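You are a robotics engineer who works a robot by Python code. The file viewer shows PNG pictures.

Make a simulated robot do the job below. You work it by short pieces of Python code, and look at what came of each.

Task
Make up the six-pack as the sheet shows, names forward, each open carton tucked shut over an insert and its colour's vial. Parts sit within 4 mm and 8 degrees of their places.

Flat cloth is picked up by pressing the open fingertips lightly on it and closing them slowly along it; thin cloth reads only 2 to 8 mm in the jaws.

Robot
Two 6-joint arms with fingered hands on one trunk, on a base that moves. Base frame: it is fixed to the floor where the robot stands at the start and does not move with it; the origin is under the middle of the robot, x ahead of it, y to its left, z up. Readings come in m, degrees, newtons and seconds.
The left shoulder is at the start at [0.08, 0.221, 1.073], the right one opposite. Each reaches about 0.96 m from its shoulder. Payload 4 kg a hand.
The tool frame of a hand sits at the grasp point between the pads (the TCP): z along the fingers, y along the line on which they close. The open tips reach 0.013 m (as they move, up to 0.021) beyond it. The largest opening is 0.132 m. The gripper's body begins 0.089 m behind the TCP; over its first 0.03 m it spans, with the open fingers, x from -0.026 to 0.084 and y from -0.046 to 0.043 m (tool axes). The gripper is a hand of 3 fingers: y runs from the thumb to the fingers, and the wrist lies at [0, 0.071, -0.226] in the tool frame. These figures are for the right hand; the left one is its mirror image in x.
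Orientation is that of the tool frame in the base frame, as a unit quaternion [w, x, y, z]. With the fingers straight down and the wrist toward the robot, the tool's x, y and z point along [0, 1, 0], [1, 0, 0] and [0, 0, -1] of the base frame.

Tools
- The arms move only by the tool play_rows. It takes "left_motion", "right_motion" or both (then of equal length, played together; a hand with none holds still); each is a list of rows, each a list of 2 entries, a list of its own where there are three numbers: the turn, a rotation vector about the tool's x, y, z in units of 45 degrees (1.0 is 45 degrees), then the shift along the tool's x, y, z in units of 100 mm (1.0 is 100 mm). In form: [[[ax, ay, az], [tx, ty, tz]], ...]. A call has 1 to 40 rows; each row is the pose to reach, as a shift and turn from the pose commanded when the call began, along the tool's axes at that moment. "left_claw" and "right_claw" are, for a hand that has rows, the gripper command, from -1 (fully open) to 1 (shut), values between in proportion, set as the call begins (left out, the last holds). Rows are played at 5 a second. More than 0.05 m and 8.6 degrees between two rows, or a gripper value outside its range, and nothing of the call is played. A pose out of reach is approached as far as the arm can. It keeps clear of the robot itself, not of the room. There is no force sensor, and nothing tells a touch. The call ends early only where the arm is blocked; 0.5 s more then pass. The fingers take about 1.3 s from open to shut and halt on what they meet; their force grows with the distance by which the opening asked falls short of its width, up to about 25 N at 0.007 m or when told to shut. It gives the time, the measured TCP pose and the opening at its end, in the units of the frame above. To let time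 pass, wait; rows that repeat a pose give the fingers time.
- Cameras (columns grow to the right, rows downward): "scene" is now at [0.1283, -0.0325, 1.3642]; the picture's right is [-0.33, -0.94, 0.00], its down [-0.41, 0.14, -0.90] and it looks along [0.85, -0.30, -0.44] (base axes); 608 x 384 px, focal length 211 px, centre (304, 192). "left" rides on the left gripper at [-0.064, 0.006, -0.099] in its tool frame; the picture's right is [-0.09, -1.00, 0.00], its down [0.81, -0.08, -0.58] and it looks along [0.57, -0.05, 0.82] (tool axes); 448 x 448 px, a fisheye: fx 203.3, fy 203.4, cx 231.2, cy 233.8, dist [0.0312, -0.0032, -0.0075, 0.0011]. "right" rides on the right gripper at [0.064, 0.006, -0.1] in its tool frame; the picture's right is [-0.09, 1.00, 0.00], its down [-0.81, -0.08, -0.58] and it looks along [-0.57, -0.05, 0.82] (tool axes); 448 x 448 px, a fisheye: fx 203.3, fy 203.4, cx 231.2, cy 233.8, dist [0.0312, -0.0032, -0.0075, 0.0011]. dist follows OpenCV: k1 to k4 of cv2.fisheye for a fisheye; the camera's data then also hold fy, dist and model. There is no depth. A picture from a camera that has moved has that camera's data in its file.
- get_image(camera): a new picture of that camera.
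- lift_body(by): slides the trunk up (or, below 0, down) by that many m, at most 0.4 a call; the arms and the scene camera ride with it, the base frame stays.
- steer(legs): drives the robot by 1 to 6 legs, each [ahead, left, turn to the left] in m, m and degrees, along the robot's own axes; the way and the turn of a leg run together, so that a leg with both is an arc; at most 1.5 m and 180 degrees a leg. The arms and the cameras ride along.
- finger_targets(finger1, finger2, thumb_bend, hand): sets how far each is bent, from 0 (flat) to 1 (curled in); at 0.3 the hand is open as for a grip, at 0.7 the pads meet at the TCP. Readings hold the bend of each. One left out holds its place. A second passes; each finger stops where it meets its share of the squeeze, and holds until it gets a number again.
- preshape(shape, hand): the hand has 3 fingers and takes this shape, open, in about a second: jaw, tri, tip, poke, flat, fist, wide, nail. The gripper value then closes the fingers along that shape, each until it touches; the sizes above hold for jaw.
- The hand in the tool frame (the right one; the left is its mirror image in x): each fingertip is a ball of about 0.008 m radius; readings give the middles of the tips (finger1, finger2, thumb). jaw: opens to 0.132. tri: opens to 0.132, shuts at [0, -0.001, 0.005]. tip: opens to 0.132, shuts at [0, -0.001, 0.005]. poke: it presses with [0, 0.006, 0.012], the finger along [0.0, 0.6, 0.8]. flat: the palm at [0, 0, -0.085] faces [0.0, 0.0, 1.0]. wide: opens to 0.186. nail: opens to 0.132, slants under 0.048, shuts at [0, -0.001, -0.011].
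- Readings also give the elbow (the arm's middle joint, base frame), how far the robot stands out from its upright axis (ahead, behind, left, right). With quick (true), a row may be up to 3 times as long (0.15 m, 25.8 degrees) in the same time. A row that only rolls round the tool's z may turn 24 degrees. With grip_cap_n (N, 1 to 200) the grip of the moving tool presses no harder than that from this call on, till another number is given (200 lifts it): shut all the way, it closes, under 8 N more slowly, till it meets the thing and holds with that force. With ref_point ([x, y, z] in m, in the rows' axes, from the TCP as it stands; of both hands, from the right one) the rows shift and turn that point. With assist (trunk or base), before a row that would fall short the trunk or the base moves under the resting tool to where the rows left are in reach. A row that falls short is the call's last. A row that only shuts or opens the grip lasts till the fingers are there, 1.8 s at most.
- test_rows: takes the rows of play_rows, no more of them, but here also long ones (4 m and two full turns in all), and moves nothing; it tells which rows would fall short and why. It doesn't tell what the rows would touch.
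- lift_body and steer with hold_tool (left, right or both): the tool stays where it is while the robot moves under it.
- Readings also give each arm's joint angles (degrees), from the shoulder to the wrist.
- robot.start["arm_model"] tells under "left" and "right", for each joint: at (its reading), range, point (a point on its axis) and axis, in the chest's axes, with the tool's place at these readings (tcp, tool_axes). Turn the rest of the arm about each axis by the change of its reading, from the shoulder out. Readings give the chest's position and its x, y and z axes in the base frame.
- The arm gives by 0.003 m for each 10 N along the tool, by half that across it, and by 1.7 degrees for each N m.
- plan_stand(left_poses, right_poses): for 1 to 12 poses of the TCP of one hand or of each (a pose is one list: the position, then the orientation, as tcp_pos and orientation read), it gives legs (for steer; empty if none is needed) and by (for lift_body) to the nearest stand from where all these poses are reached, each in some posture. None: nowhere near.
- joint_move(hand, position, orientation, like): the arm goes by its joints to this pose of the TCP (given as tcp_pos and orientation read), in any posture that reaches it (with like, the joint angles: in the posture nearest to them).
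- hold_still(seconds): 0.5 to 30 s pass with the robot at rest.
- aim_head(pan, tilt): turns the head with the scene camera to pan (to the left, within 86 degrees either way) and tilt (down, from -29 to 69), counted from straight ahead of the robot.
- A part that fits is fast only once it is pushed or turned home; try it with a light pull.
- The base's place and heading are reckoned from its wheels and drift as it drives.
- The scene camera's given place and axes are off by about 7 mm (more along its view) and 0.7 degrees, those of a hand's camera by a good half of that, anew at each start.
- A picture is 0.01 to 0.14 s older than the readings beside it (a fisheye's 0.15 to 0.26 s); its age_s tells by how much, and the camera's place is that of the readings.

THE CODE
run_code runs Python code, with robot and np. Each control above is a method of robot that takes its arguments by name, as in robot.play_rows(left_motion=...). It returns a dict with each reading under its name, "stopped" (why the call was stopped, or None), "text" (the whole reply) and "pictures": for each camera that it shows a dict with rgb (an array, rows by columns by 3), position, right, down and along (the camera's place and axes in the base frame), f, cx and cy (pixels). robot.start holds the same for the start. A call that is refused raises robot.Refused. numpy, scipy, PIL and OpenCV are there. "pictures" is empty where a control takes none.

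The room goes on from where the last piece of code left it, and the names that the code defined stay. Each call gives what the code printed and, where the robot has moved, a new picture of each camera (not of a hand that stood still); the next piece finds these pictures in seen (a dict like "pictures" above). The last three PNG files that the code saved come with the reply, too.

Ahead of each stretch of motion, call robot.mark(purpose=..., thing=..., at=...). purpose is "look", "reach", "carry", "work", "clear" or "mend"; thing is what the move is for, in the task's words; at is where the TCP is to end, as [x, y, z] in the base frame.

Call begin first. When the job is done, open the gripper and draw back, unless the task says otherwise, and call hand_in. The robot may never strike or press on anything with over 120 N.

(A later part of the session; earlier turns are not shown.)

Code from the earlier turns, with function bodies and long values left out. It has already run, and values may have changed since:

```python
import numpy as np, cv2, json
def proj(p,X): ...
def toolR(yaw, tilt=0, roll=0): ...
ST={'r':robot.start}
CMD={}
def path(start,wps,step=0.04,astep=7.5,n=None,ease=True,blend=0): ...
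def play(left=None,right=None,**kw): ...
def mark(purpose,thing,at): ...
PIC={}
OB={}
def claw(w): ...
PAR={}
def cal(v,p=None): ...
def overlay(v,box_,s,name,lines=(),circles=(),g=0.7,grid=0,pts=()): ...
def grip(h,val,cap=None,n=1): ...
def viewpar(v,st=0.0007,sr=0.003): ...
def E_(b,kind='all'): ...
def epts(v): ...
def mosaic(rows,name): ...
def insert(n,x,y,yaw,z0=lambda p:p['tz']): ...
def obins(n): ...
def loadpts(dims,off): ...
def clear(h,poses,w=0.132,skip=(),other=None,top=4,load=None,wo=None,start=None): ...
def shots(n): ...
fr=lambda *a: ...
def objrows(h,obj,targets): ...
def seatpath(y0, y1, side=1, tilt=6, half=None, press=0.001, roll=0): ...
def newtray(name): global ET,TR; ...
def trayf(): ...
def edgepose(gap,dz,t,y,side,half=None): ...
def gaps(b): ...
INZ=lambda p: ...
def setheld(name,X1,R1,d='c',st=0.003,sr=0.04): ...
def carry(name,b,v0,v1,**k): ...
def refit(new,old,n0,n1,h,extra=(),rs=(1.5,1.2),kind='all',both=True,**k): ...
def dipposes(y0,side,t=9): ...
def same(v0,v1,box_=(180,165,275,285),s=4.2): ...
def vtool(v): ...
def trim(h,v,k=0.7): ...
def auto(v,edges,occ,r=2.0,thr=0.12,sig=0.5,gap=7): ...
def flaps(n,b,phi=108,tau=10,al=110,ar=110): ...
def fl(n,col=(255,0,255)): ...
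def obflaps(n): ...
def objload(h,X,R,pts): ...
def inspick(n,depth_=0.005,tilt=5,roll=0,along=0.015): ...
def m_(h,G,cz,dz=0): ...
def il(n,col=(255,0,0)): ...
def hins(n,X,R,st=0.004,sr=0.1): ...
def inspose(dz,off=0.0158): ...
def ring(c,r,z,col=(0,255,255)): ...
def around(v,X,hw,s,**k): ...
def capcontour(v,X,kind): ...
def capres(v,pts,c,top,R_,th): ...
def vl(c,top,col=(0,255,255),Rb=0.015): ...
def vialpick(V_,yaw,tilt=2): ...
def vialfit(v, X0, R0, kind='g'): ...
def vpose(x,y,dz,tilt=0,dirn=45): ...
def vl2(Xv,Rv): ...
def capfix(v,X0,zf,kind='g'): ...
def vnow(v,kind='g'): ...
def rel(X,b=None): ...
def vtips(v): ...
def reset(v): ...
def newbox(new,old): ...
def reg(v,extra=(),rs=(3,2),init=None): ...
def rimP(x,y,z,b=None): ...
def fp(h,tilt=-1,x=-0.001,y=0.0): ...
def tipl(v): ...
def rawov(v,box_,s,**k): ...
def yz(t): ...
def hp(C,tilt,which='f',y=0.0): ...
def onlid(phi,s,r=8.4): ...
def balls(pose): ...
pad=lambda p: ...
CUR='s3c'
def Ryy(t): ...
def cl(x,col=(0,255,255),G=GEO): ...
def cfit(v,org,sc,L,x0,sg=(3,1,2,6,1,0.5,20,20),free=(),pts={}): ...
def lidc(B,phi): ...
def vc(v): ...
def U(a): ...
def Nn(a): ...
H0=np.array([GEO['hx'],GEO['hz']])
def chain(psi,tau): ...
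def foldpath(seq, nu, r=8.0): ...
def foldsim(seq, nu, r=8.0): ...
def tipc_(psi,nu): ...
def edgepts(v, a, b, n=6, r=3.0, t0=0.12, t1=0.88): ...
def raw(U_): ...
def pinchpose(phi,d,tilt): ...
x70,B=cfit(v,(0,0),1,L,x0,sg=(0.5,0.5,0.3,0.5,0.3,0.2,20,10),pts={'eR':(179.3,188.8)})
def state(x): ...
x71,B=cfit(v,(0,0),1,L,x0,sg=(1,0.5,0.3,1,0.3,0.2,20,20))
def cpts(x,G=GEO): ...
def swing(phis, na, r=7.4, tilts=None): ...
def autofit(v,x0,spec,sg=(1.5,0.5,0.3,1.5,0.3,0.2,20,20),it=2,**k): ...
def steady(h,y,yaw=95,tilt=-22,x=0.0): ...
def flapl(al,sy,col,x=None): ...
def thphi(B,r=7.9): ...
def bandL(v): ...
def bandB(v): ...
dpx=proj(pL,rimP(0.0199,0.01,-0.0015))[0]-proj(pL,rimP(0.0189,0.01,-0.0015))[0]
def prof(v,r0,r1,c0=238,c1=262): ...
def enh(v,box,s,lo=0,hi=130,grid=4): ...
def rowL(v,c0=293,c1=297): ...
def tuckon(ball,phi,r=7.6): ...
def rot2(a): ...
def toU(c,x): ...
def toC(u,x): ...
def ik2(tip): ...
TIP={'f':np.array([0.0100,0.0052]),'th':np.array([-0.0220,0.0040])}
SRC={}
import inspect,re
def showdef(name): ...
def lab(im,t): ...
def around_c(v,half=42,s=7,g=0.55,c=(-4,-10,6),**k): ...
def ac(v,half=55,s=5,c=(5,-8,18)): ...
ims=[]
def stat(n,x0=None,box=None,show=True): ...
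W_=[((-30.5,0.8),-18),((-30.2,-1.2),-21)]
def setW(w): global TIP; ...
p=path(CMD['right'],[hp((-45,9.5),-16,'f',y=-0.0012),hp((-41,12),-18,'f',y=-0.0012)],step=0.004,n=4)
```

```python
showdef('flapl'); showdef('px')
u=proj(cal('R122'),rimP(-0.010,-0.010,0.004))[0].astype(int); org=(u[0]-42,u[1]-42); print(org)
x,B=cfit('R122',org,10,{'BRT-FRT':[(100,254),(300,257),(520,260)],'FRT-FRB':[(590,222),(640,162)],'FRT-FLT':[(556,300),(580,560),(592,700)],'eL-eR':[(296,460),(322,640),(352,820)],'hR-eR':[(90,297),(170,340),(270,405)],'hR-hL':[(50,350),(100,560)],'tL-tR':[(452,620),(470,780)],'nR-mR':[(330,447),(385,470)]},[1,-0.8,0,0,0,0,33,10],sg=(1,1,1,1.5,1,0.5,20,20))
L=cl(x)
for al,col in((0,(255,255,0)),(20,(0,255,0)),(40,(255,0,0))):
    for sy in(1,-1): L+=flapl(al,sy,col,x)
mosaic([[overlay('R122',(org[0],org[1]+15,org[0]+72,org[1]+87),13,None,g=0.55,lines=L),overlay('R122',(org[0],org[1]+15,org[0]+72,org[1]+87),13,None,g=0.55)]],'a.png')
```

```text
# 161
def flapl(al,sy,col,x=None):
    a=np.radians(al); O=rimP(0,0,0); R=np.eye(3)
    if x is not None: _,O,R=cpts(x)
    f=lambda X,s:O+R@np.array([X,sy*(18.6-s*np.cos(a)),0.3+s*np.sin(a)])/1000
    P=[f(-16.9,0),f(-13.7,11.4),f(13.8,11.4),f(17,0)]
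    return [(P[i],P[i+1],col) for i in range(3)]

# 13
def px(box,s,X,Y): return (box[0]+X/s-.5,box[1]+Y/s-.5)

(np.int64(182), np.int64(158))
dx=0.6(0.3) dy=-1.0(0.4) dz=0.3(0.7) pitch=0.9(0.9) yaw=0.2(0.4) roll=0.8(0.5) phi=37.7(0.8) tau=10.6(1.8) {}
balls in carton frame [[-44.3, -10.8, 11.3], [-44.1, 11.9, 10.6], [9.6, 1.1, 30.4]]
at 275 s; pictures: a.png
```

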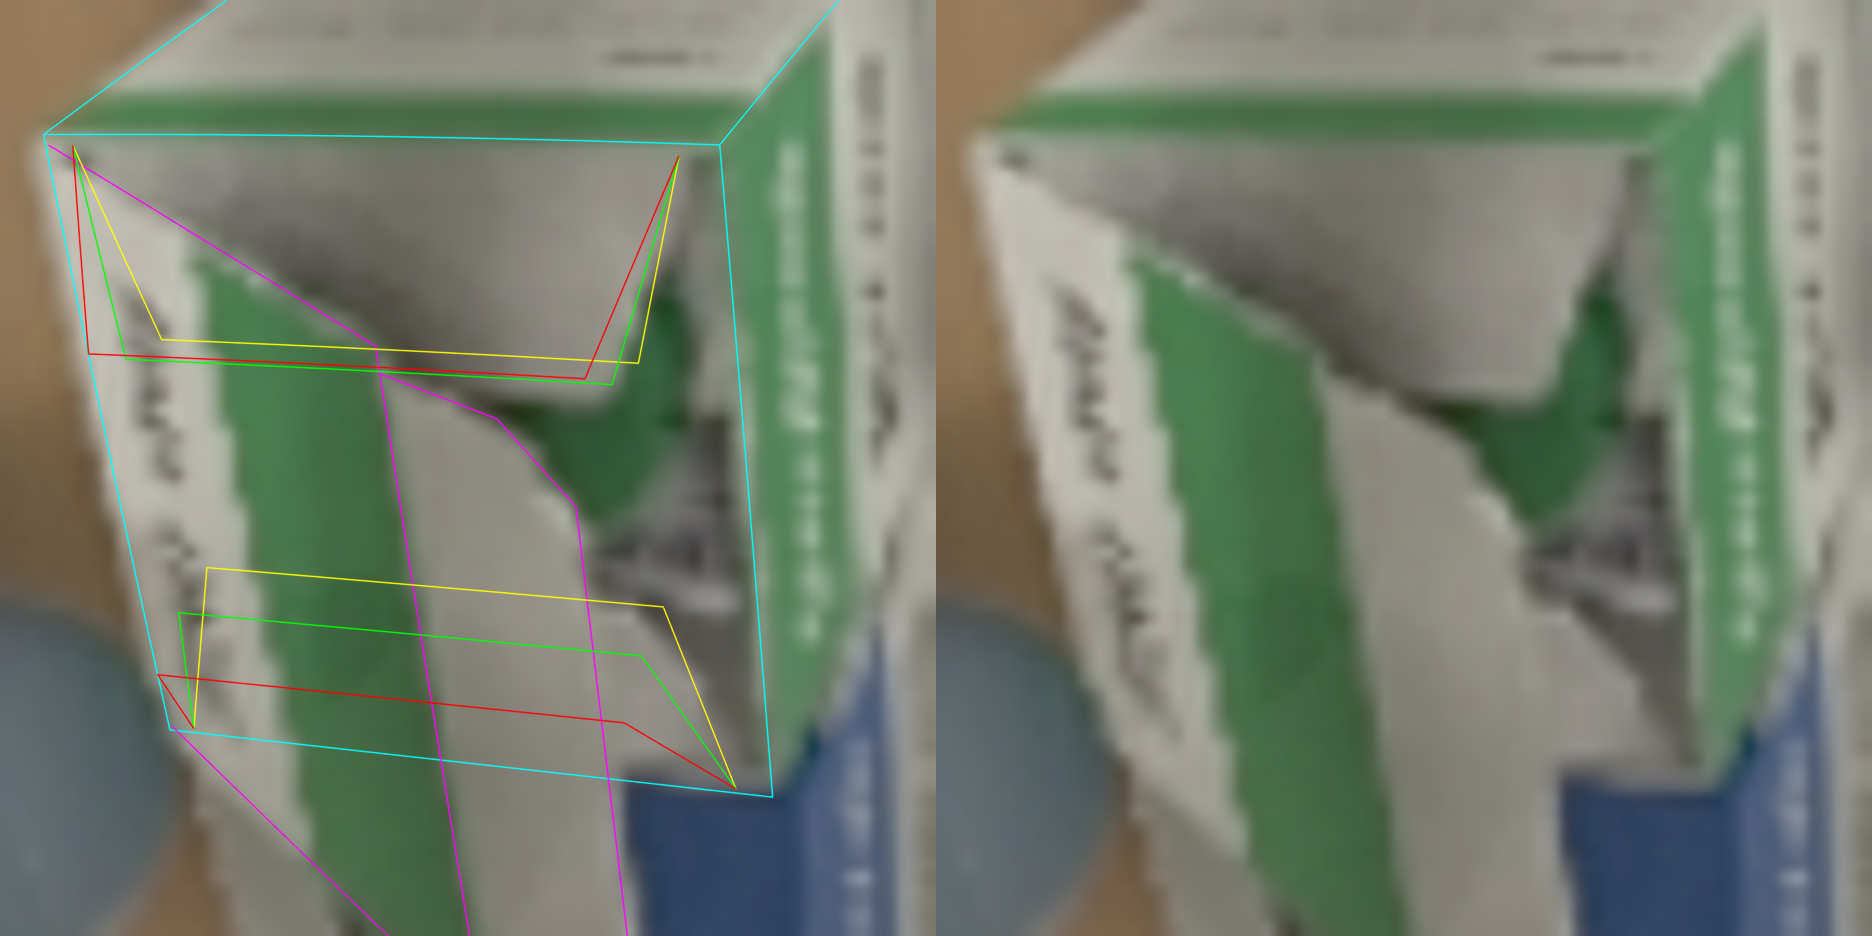

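```python
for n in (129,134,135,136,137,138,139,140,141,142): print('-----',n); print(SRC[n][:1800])
showdef('clear'); showdef('sol'); showdef('mg'); showdef('toolR'); showdef('yz'); showdef('trim')
```

```text
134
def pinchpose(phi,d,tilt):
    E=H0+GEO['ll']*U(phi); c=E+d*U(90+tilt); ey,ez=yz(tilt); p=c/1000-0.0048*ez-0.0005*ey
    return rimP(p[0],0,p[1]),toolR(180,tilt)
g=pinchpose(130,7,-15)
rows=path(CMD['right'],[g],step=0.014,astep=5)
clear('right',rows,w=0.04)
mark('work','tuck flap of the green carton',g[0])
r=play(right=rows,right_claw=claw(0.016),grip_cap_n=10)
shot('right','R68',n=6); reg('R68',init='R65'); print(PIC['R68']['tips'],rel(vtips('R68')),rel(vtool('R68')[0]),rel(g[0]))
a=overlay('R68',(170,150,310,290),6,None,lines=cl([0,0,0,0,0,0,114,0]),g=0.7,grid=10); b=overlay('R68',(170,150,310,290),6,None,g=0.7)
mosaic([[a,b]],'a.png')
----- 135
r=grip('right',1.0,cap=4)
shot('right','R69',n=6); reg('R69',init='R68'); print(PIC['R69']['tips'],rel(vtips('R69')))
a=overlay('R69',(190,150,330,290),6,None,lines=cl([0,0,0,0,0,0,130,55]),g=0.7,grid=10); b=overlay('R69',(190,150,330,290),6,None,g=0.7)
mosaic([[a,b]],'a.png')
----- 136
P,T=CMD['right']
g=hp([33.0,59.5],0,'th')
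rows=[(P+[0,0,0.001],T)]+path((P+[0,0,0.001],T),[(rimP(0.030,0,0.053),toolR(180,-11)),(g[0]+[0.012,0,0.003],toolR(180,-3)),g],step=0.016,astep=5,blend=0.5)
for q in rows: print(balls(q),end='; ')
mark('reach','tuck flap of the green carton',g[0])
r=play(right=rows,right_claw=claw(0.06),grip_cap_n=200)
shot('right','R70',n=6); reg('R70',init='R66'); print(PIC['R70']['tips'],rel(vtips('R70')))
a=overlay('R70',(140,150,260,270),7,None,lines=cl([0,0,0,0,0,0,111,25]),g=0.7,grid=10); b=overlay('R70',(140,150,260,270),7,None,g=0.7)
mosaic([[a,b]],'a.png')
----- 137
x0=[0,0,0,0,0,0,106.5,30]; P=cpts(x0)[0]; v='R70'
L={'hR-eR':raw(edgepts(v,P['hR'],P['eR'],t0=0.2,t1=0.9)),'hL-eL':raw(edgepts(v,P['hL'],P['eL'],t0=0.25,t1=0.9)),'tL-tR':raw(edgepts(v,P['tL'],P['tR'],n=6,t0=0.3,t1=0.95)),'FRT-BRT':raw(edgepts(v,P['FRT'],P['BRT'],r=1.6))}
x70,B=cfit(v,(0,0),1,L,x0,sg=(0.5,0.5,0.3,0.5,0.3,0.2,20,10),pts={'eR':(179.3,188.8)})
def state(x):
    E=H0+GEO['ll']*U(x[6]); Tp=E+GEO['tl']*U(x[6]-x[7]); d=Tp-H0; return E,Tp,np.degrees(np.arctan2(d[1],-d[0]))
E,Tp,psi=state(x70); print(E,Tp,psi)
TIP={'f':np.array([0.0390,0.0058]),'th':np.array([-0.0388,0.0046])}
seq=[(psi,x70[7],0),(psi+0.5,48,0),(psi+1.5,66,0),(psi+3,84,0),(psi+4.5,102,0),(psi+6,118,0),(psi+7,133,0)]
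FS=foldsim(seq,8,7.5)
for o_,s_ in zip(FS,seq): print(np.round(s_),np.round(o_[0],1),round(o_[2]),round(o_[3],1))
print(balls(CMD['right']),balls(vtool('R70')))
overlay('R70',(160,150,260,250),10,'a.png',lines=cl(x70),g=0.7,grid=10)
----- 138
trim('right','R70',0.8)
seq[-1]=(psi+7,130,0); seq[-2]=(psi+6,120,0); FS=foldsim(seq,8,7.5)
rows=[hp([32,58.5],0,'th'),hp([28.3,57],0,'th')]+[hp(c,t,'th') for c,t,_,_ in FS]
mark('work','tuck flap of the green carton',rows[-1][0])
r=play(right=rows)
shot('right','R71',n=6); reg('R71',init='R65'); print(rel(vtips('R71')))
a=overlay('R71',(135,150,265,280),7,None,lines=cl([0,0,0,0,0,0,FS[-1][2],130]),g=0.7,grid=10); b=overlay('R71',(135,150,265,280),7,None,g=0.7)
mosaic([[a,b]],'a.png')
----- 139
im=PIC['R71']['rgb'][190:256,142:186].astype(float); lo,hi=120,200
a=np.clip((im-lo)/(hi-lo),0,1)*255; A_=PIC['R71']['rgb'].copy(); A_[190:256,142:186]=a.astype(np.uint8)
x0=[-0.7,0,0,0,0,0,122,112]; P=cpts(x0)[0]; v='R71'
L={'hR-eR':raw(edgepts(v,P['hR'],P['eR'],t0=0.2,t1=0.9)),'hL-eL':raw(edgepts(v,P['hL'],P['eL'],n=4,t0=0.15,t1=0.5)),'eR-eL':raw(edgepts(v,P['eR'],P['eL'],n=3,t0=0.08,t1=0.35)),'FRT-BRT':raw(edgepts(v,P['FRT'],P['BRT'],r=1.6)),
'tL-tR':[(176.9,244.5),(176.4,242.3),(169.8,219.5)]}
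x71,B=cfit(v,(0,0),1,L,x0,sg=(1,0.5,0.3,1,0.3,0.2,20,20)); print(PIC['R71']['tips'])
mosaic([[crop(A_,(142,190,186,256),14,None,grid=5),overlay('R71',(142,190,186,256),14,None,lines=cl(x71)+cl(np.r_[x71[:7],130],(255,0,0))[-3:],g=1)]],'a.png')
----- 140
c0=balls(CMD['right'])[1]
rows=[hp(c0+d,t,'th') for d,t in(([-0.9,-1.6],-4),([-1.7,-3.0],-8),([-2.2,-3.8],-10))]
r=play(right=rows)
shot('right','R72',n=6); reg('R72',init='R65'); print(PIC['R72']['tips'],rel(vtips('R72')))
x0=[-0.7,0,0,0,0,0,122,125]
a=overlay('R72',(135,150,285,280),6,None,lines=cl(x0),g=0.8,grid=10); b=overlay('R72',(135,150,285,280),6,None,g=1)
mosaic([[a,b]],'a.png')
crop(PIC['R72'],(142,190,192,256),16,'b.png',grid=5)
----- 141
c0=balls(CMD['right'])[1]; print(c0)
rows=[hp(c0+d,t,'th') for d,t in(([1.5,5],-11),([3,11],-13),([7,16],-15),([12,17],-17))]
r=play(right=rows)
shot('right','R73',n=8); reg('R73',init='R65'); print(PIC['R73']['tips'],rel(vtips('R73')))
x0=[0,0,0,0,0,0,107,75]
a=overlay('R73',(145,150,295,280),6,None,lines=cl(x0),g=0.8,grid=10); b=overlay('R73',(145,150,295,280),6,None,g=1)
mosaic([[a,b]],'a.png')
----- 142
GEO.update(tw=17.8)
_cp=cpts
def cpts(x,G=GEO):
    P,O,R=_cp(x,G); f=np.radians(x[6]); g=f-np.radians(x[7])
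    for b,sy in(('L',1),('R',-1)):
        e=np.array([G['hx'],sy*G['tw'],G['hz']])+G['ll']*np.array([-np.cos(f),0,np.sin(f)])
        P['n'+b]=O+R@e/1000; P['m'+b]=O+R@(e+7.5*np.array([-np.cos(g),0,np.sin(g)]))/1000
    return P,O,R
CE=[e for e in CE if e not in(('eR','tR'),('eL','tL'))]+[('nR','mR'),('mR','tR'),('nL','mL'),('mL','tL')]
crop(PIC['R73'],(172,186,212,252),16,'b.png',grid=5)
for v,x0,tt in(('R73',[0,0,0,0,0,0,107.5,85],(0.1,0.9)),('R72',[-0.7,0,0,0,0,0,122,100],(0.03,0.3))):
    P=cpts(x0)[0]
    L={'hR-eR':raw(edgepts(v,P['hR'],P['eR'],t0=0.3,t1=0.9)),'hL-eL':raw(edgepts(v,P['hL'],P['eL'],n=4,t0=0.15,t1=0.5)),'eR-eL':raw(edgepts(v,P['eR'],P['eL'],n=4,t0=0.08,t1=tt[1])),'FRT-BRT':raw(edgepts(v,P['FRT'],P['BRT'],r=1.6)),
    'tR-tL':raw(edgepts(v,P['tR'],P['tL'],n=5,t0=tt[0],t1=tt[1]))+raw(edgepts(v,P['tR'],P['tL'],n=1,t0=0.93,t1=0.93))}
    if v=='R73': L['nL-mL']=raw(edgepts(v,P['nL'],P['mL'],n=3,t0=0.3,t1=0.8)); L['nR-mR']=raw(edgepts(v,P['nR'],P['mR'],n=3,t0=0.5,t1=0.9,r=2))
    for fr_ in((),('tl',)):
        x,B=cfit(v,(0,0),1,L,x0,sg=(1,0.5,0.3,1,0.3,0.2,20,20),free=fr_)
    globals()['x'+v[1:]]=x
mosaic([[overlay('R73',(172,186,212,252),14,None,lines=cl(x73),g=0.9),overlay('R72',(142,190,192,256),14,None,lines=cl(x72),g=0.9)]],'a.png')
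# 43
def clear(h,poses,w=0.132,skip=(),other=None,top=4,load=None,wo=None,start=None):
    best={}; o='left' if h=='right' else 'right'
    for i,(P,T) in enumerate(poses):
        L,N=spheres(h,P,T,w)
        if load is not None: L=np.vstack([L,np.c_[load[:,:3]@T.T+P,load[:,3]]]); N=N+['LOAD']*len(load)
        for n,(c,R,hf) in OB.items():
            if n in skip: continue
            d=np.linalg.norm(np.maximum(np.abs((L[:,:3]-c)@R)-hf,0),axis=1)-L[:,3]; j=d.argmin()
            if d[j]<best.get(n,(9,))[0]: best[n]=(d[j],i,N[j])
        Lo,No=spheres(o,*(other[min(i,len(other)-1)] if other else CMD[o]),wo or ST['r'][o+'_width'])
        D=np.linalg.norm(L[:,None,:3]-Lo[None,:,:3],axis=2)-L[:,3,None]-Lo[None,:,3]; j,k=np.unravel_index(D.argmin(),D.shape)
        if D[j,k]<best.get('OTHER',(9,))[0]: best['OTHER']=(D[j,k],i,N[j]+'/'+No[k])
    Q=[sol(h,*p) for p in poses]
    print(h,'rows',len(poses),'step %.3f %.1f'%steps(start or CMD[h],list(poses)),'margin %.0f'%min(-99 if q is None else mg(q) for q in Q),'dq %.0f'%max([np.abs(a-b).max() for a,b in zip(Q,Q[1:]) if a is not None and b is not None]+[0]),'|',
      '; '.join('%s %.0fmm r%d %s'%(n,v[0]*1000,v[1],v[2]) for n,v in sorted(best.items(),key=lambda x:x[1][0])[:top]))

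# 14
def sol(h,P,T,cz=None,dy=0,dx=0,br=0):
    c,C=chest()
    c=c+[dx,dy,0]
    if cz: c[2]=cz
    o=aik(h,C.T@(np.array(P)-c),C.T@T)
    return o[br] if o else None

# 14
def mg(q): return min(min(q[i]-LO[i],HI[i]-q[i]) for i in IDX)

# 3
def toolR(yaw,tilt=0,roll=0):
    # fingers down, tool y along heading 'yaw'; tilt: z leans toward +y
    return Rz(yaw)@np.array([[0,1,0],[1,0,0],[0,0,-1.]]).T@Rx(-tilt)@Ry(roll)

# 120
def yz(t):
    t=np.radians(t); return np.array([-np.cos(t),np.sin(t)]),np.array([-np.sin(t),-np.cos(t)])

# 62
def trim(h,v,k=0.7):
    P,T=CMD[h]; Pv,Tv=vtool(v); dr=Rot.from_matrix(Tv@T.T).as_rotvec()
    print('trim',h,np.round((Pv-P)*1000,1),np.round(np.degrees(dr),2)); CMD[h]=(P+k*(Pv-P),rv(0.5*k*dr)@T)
at 275 s; pictures: none, as the robot has not moved
```

```python
trim('right','R122',0.7)
setW(0.016)
g=pinchpose(130,7,-15); g=(g[0]+[0,-0.0008,0],g[1])
print(balls(CMD['right']),balls(g))
wp=[hp((-18,15),-18,'f',y=-0.001),hp((-9.4,17),-17.5,'f',y=-0.001),hp((-2.3,24.8),-17,'f',y=-0.001),hp((7.3,30.5),-16,'f',y=-0.001),hp((18,32),-15,'f',y=-0.001),g]
rows=path(CMD['right'],wp,step=0.010,astep=5,blend=0.3)
for q in rows: print(balls(q),end='; ')
clear('right',rows,w=0.016,skip=[k for k in OB if k.startswith(CUR)])
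mark('mend','tuck flap of the green carton',g[0])
r=play(right=rows,right_claw=claw(0.016),grip_cap_n=10)
shots(123); reg('R123',init='R68'); print(PIC['R123']['tips'],rel(vtips('R123')),rel(vtool('R123')[0]),rel(g[0]), rel(vtips('R68')), rel(vtool('R68')[0]))
a=overlay('R123',(170,150,310,290),6,None,lines=cl([0,0,0,0,0,0,114,5]),g=0.7,grid=10); b=overlay('L123',(250,110,390,250),6,None,g=0.7)
mosaic([[a,b]],'a.png')
```

```text
trim right [-1.7  0.5  0.1] [ 0.23  0.17 -0.02]
[array([-30.8,  15.8]), array([-0.5, 26.5])] [array([25.9, 31.1]), array([56.7, 40.3])]
[array([-25.4,  15.5]), array([ 4.8, 26.2])]; [array([-16.6,  15.4]), array([13.7, 26.1])]; [array([-8.5, 18.2]), array([21.9, 28.7])]; [array([-2.3, 24.5]), array([28.2, 34.8])]; [array([ 5.2, 29.2]), array([35.8, 39.1])]; [array([13.6, 31.4]), array([44.3, 40.8])]; [array([22.4, 31.5]), array([53.2, 40.7])]; [array([25.9, 31.1]), array([56.7, 40.3])]; right rows 8 step 0.009 0.8 margin 26 dq 3 | s2 9mm r1 f; OTHER 12mm r7 f/th; s1b 41mm r1 f; s5 44mm r1 f
t 277.0 stopped None chest [0.2784, -0.0043, 1.4717]
  right [ 0.4461 -0.097   0.9349] err mm [-2.3  1.7  0.1] deg 0.3 w 0.0173 q [-27.5, -17.0, 0.0, 118.8, -28.1, -53.4, -145.4]
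R123 t0=-0.6(0.3) r0=0.2(0.1) t1=0.7(0.3) r1=0.2(0.1) t2=1.3(0.2) r2=-0.2(0.1)
[[ 0.0118  0.0164  0.0055]
 [-0.0129  0.0157  0.0049]
 [ 0.0001 -0.0162  0.0041]] [[ 24.4 -11.3  30.2]
 [ 25.   13.4  31. ]
 [ 55.6   0.2  40. ]] [38.9  0.4 39.8] [39.6 -1.  40. ] [[ 26.4 -12.   30.6]
 [ 24.8  11.7  31. ]
 [ 55.7  -0.3  40.2]] [39.  -0.2 39.6]
at 277 s; pictures: scene, right, a.png
```

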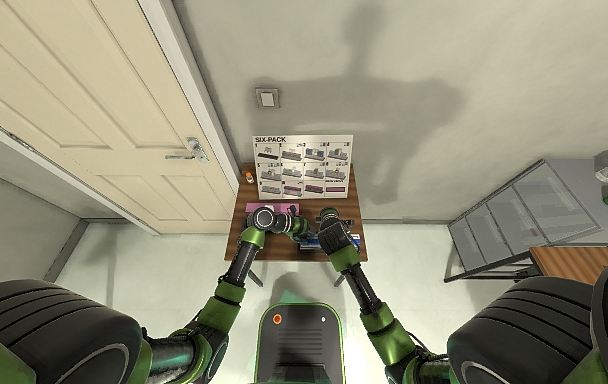

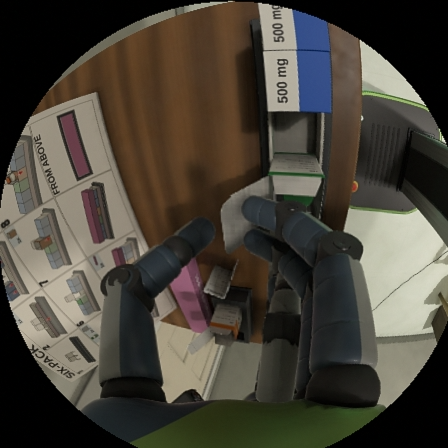

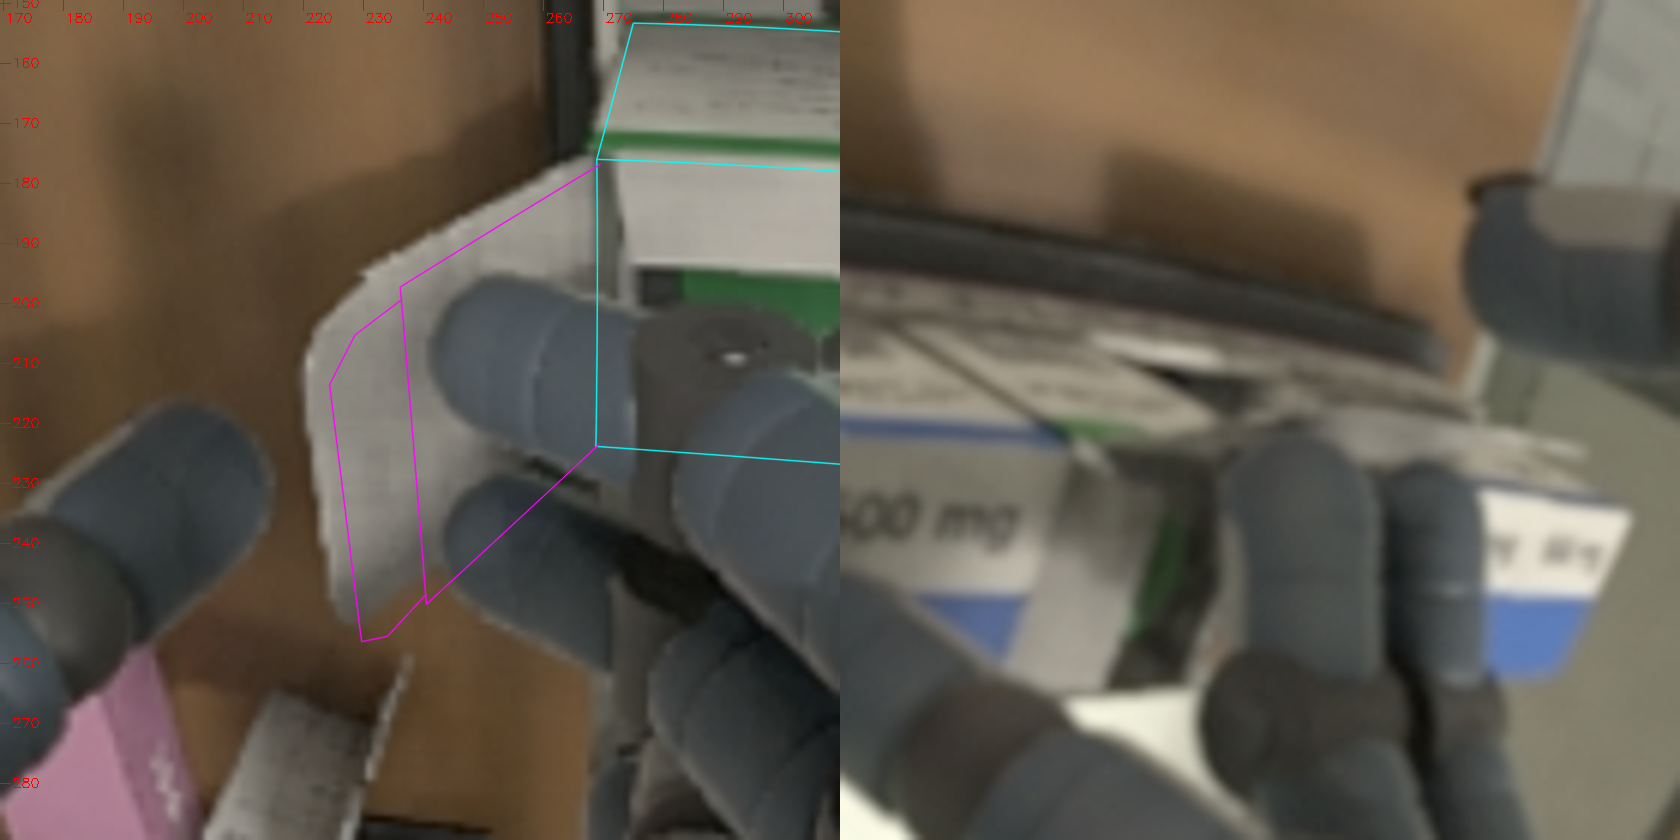

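```python
r=grip('right',1.0,cap=4)
shots(124); reg('R124',init='R69'); print(PIC['R124']['tips'],rel(vtips('R124')))
a=overlay('R124',(190,150,330,290),6,None,g=0.7,grid=10); b=overlay('L124',(290,110,410,230),7,None,g=0.7)
mosaic([[a,b]],'a.png')
```

```text
t 278.4 stopped None chest [0.2784, -0.0044, 1.4717]
  right [ 0.4462 -0.0971  0.9348] err mm [-2.2  1.6  0. ] deg 0.3 w 0.0 q [-27.5, -17.0, 0.0, 118.8, -28.1, -53.3, -145.4]
  tips [[0.0122, 0.0065, 0.0053], [-0.0123, 0.0069, 0.0051], [-0.0002, -0.0084, 0.0044]] [0.7, 0.7, 0.71]
R124 t0=-1.4(0.3) r0=0.2(0.1) t1=0.3(0.3) r1=0.2(0.1) t2=1.8(0.2) r2=-0.1(0.1)
[[ 0.0122  0.0065  0.0053]
 [-0.0123  0.0069  0.0051]
 [-0.0002 -0.0084  0.0044]] [[ 34.8 -11.9  32.4]
 [ 34.5  12.6  32.5]
 [ 49.    0.4  37.1]]
at 278 s; pictures: scene, right, a.png
```

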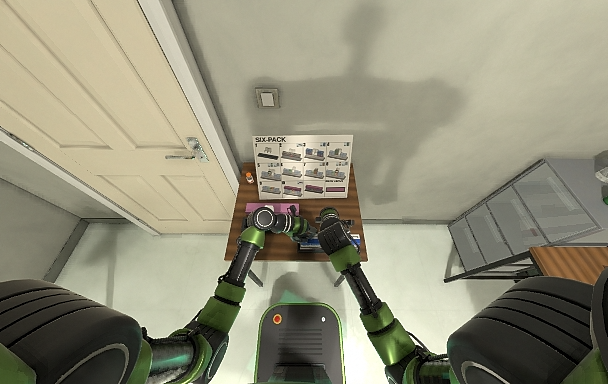

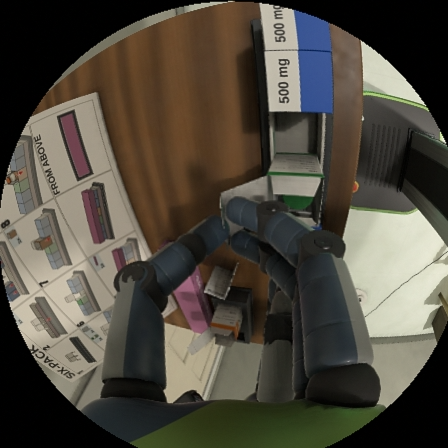

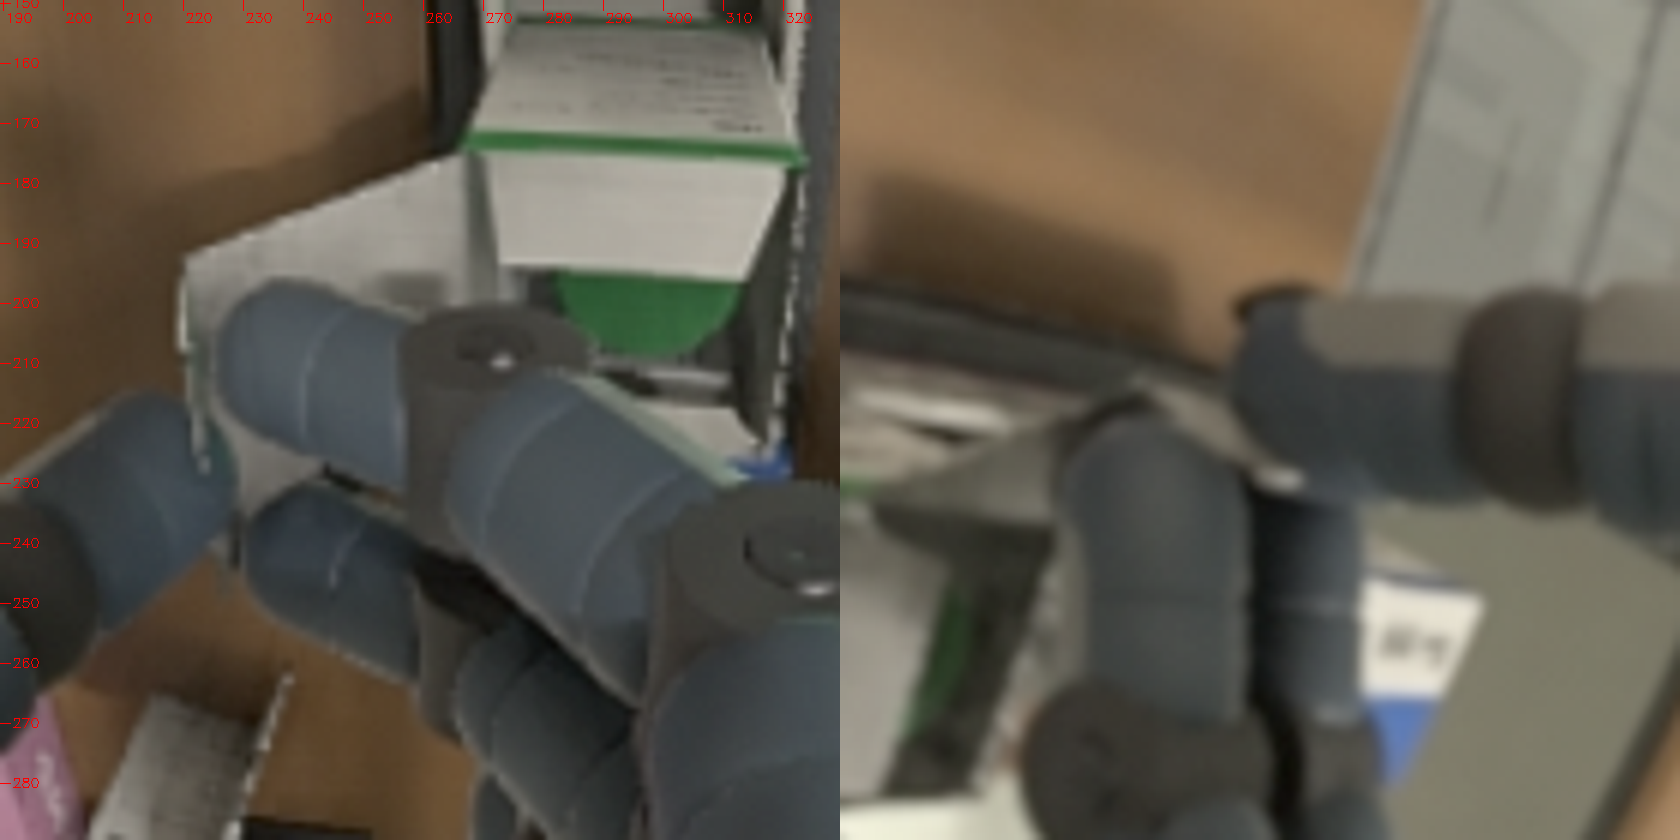

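```python
setW(0.06); TIP={'f':np.array([0.0390,0.0058]),'th':np.array([-0.0388,0.0046])}
P,T=CMD['right']
g=hp([33.0,59.5],0,'th',y=-0.001)
rows=[(P+[0,0,0.001],T)]+path((P+[0,0,0.001],T),[(rimP(0.030,-0.001,0.053),toolR(180,-11)),(g[0]+[0.012,0,0.003],toolR(180,-3)),g],step=0.016,astep=5,blend=0.5)
for q in rows: print(balls(q),end='; ')
mark('mend','tuck flap of the green carton',g[0])
r=play(right=rows,right_claw=claw(0.06),grip_cap_n=200)
shots(125); reg('R125',init='R70'); print(PIC['R125']['tips'],rel(vtips('R125')))
x0=[0,0,0,0,0,0,106.5,33]
a=overlay('R125',(140,150,260,270),7,None,lines=cl(x0),g=0.7,grid=10); b=overlay('L125',(290,110,430,250),6,None,g=0.7,lines=cl(x0),grid=10)
mosaic([[a,b]],'a.png')
```

```text
[array([ 3.4, 25.3]), array([78.2, 46.6])]; [array([-2.4, 33.2]), array([73.2, 51.6])]; [array([-13.5,  44.6]), array([63.1, 58. ])]; [array([-26.1,  54.2]), array([51.3, 62.3])]; [array([-39.3,  58.7]), array([38.5, 61.8])]; [array([-44.8,  58.3]), array([33. , 59.5])]; t 280.2 stopped None chest [0.2785, -0.0042, 1.4717]
  right [ 0.4037 -0.0977  0.9584] err mm [ 0.7  1.2 -0.5] deg 0.5 w 0.0589 q [-26.1, -14.1, 0.0, 124.9, -17.0, -74.4, -154.3]
R125 t0=-2.5(0.3) r0=0.0(0.1) t1=0.5(0.3) r1=-0.4(0.1) t2=-0.2(0.2) r2=-0.4(0.1)
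[[ 0.0117  0.0389  0.005 ]
 [-0.0116  0.0366  0.0049]
 [ 0.     -0.0386  0.0034]] [[-41.2 -12.1  58.7]
 [-38.7  11.1  58.9]
 [ 36.4  -1.1  61.4]]
at 280 s; pictures: scene, right, a.png
```

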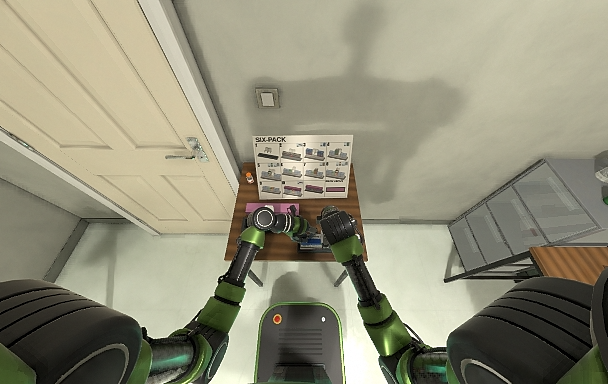

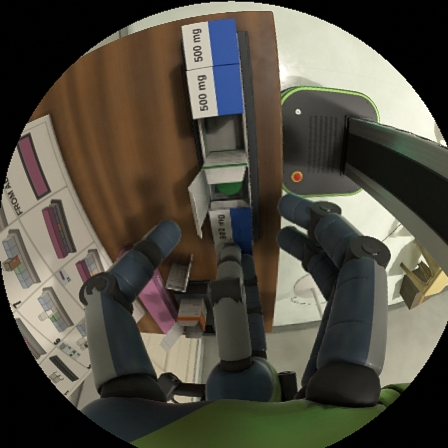

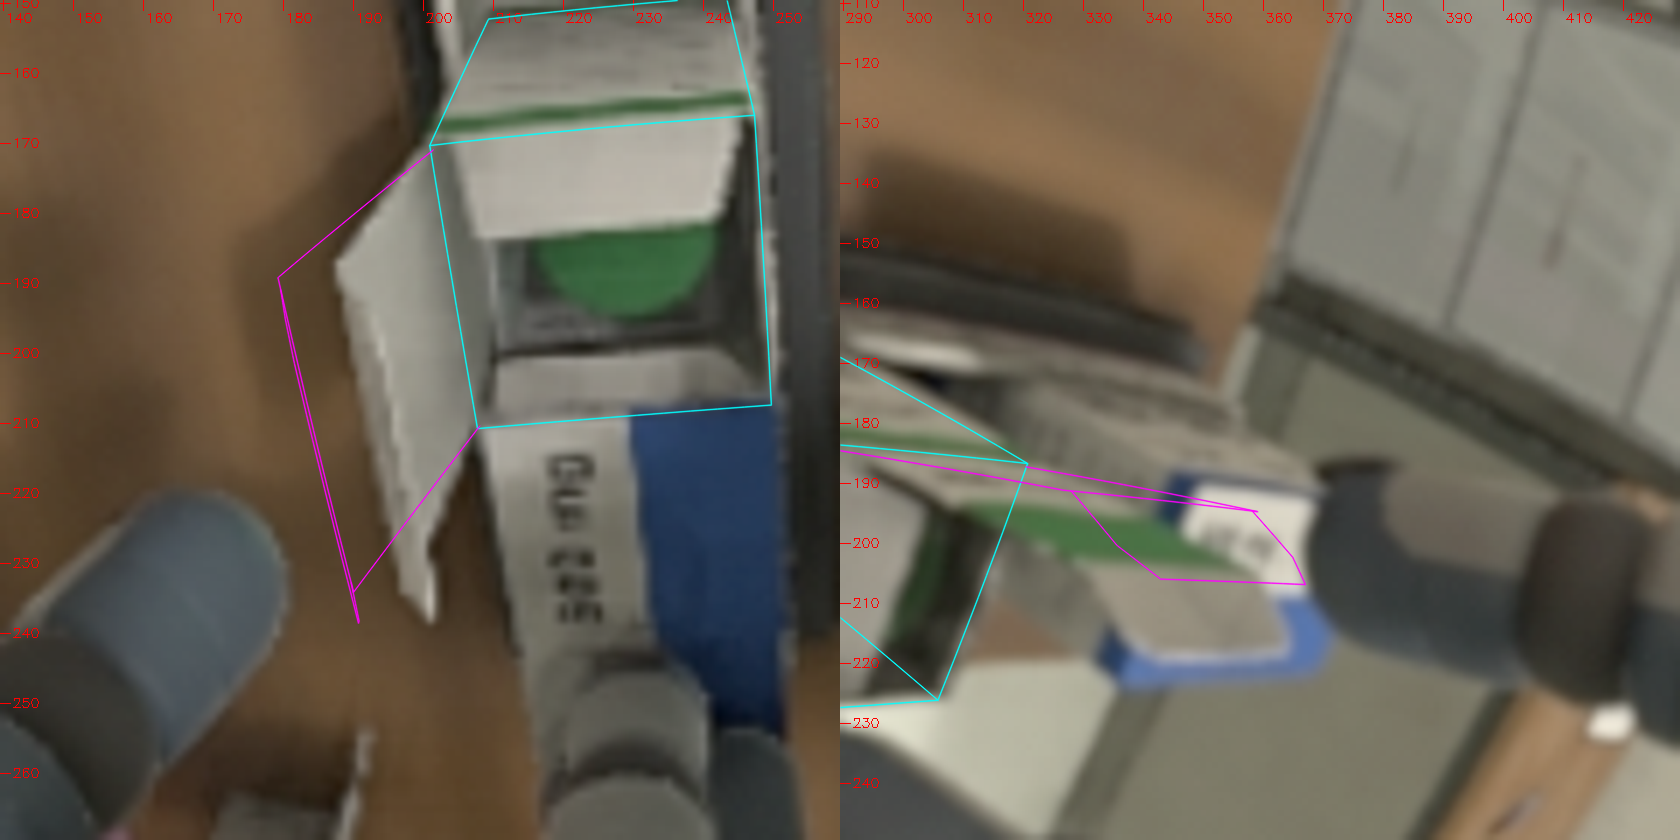

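```python
print({k:round(PAR[k],5) for k in PAR if k.startswith('L85.')}, [k for k in PAR if k.startswith('L1') and k.endswith('t0')])
def regL(v,src='L85'):
    viewpar(v); a=cal(src); 
    PIC[v]['position']=PIC[src]['position']
    for k in('right','down','along'): PIC[v][k]=PIC[src][k]
    for k in range(3): PAR[f'{v}.t{k}']=PAR.get(f'{src}.t{k}',0); PAR[f'{v}.r{k}']=PAR.get(f'{src}.r{k}',0)
regL('L125'); reg('L125',rs=(3,2,1.5)); print(rel(cal('L125')['position']))
x0=[0,-0.8,0,0,0,0,98,35]; P=cpts(x0)[0]; v='R125'
a=overlay('R125',(175,160,255,250),10,None,lines=cl(x0),g=0.7,grid=10); b=overlay('L125',(280,165,380,255),10,None,g=0.7,lines=cl(x0),grid=10)
mosaic([[a,b]],'a.png')
```

```text
{'L85.t0': np.float64(-0.00081), 'L85.r0': np.float64(0.00127), 'L85.t1': np.float64(-0.00048), 'L85.r1': np.float64(-0.00042), 'L85.t2': np.float64(0.00027), 'L85.r2': np.float64(-0.00387)} ['L12.t0', 'L13.t0', 'L14.t0', 'L15.t0', 'L16.t0', 'L17.t0', 'L19.t0', 'L104.t0', 'L107.t0', 'L108.t0', 'L112.t0', 'L114.t0']
L125 t0=-0.9(0.3) r0=-0.1(0.1) t1=-0.8(0.3) r1=0.2(0.1) t2=2.4(0.3) r2=-0.3(0.1)
[ 56.  111.7 104.8]
at 280 s; pictures: a.png
```

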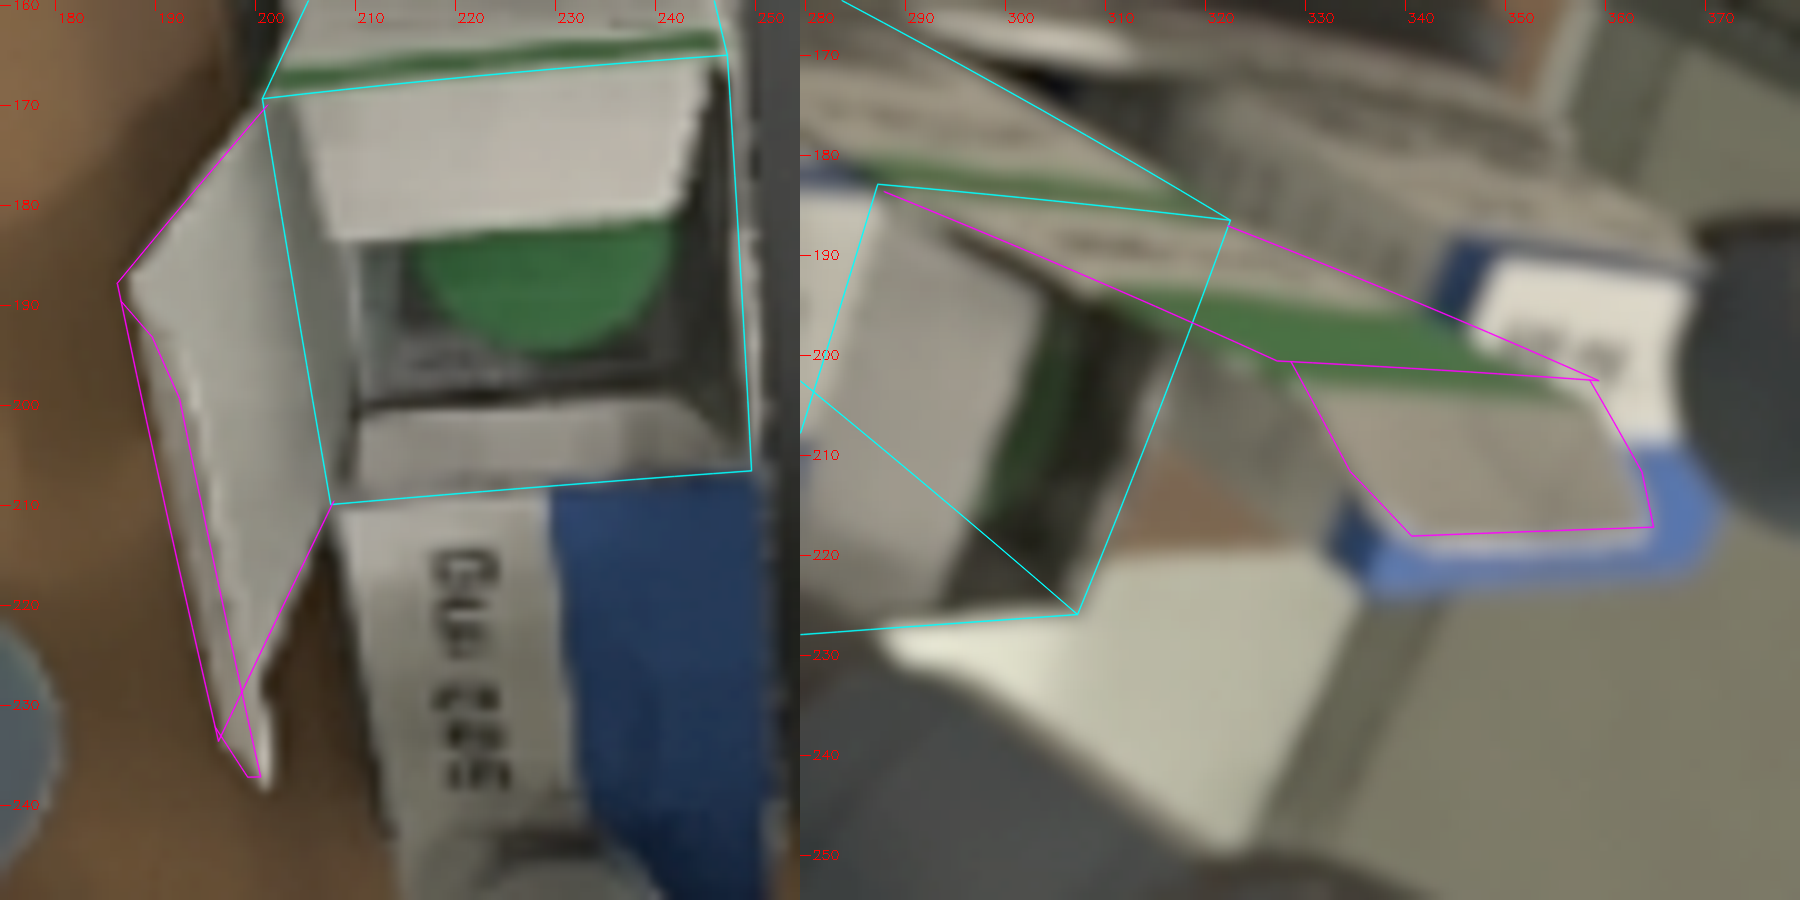

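```python
print(np.round(x70,1),np.round(x71,1),np.round(x72,1),np.round(x73,1))
for v,xx in(('R70',x70),('R71',x71),('R72',x72),('R73',x73)):
    E,Tp,psi=state(xx); _,O,R=cpts(xx); th=((vtips(v)-O)@R*1000)[2][[0,2]]; g_=xx[6]-xx[7]
    print(v,'E',np.round(E,1),'tip',np.round(Tp,1),'psi %.1f'%psi,'thumb',np.round(th,1),'along %.1f normal %.1f'%((th-E)@U(g_),(th-E)@Nn(g_)),'dist tip %.1f'%np.linalg.norm(th-Tp))
x124,B=cfit('R124',(190,150),6,{'BRT-FRT':[(500,153),(650,160),(790,166)],'hR-eR':[(420,167),(300,212),(200,254)],'eL-eR':[(186,280),(190,340)],'tL-tR':[(196,380),(204,455)]},[0,-0.8,0,0,0,0,130,55],sg=(1,0.5,0.3,1,0.3,0.2,20,20))
E,Tp,psi=state(x124); th=B[2][[0,2]]; g_=x124[6]-x124[7]; print('along %.1f normal %.1f'%((th-E)@U(g_),(th-E)@Nn(g_)), [((b[[0,2]]-E)@U(g_),(b[[0,2]]-E)@Nn(g_),(b[[0,2]]-H0)@Nn(x124[6])) for b in B[:2]])
x125,B=cfit('R125',(175,160),10,{'BRT-FRT':[(300,96),(500,76),(690,58)],'hR-eR':[(230,140),(180,215),(140,268)],'eL-eR':[(140,350),(180,540),(210,680)],'tL-tR':[(195,430),(235,620),(268,770)],'hL-eL':[(320,545),(275,655)]},[0,-0.8,0,0,0,0,97,35],sg=(1,0.5,0.3,1,0.3,0.2,20,20))
print(state(x125))
```

```text
[ -0.5   0.4   0.1  -0.1   0.4   0.1 106.6  33.3] [ -0.7  -0.1   0.   -0.3   0.1   0.  122.8  99.7] [ -0.6  -0.1   0.1  -0.2   0.1   0.  122.4 101.1] [  0.9   0.   -0.1   0.5   0.   -0.1 106.4  85. ]
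R70 E [29.  35.6] tip [25.6 46.9] psi 98.7 thumb [38.3 58.9] along 19.7 normal 15.6 dist tip 17.5
R71 E [38.4 31.2] tip [27.6 35.9] psi 104.3 thumb [33.8 39.5] along 7.5 normal 5.8 dist tip 7.2
R72 E [38.2 31.4] tip [27.2 35.7] psi 103.9 thumb [33.3 37.6] along 6.8 normal 4.0 dist tip 6.4
R73 E [28.9 35.6] tip [17.9 39.9] psi 89.1 thumb [33.3 51.9] along 1.8 normal 16.8 dist tip 19.5
dx=3.6(0.8) dy=-1.2(0.2) dz=0.0(0.3) pitch=-0.4(0.9) yaw=0.1(0.3) roll=-0.0(0.2) phi=128.5(2.3) tau=57.0(2.5) {}
balls in carton frame [[31.5, -10.6, 32.1], [31.1, 13.9, 32.3], [45.7, 1.8, 36.8]]
along 5.9 normal 6.5 [(np.float64(6.0218310995839675), np.float64(-8.40615689071084), np.float64(-9.625423135614673)), (np.float64(6.277790604386546), np.float64(-8.735825342601691), np.float64(-10.019521675485542))]
dx=-0.1(0.5) dy=-0.7(0.2) dz=0.1(0.3) pitch=-0.2(0.9) yaw=0.2(0.3) roll=-0.0(0.2) phi=97.3(1.2) tau=34.1(1.9) {}
balls in carton frame [[-40.9, -11.5, 58.7], [-38.4, 11.8, 59.0], [36.7, -0.3, 61.2]]
(array([23.1892, 36.8   ]), array([17.8693, 47.3328]), np.float64(89.23176808509689))
at 280 s; pictures: none, as the robot has not moved
```

```python
def sview(v,x0,half=36,s=12,c=(3,-4,20),g=0.6,taus=()):
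    u=proj(cal(v),rimP(c[0]/1000,c[1]/1000,c[2]/1000))[0].astype(int); L=cl(x0)
    for ta,col in taus: L+=[(l[0],l[1],col) for l in cl(np.r_[x0[:7],ta])[-5:]]
    bx=(u[0]-half,u[1]-half,u[0]+half,u[1]+half)
    return lab(overlay(v,bx,s,None,g=g,lines=L),v+' %d,%d'%bx[:2]),bx
mosaic([[sview('R95',[0,-0.8,0,0,0,0,47,100],s=11)[0],sview('R104',[0,-0.8,0,0,0,0,39,100],s=11)[0]],[sview('R88',[0,-0.8,0,0,0,0,42,66],s=11)[0],sview('R110',[0,-0.8,0,0,0,0,55,100],s=11)[0]]],'a.png')
for n in (158,159,160,161,163,165,167,168,189,190,201,203): 
    m=re.findall(r"cfit\(.*",SRC[n]); print(n,[k[:60]+' ... '+k[-90:] for k in m])
```

```text
158 []
159 []
160 []
161 []
163 []
165 ["cfit('R87',org,sc,{'BRT-FRT':[(110,280),(300,268),(500,259)] ... 'tL-tR':[(527,480),(530,600),(533,730)]},[-3.5,0,0,-3,0,0,43,80],sg=(3,1,2,6,1,0.5,20,20))"]
167 ["cfit('R88',org,sc,{'BRT-FRT':[(20,252),(180,245),(350,241)], ... L-tR':[(381,400),(386,520),(391,640)]},[-1,0,0,-1,0,0,37,70],sg=(3,1,0.7,1.5,1,0.5,20,20))"]
168 []
189 ["cfit('R95',org,10,{'BRT-FRT':[(200,284),(420,272),(640,262)] ... 'tL-tR':[(545,460),(560,620),(572,750)]},[0,0,0,0,0,0,50,80],sg=(3,1,0.7,1.5,1,0.5,20,20))"]
190 []
201 ["cfit('R104',(170,165),9,{'BRT-FRT':[(230,168),(450,180),(650 ... tL-tR':[(550,380),(568,540),(584,670)]},[0,0,0,0,0,0,38,100],sg=(3,1,0.7,1.5,1,0.5,20,20))"]
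203 []
at 280 s; pictures: a.png
```

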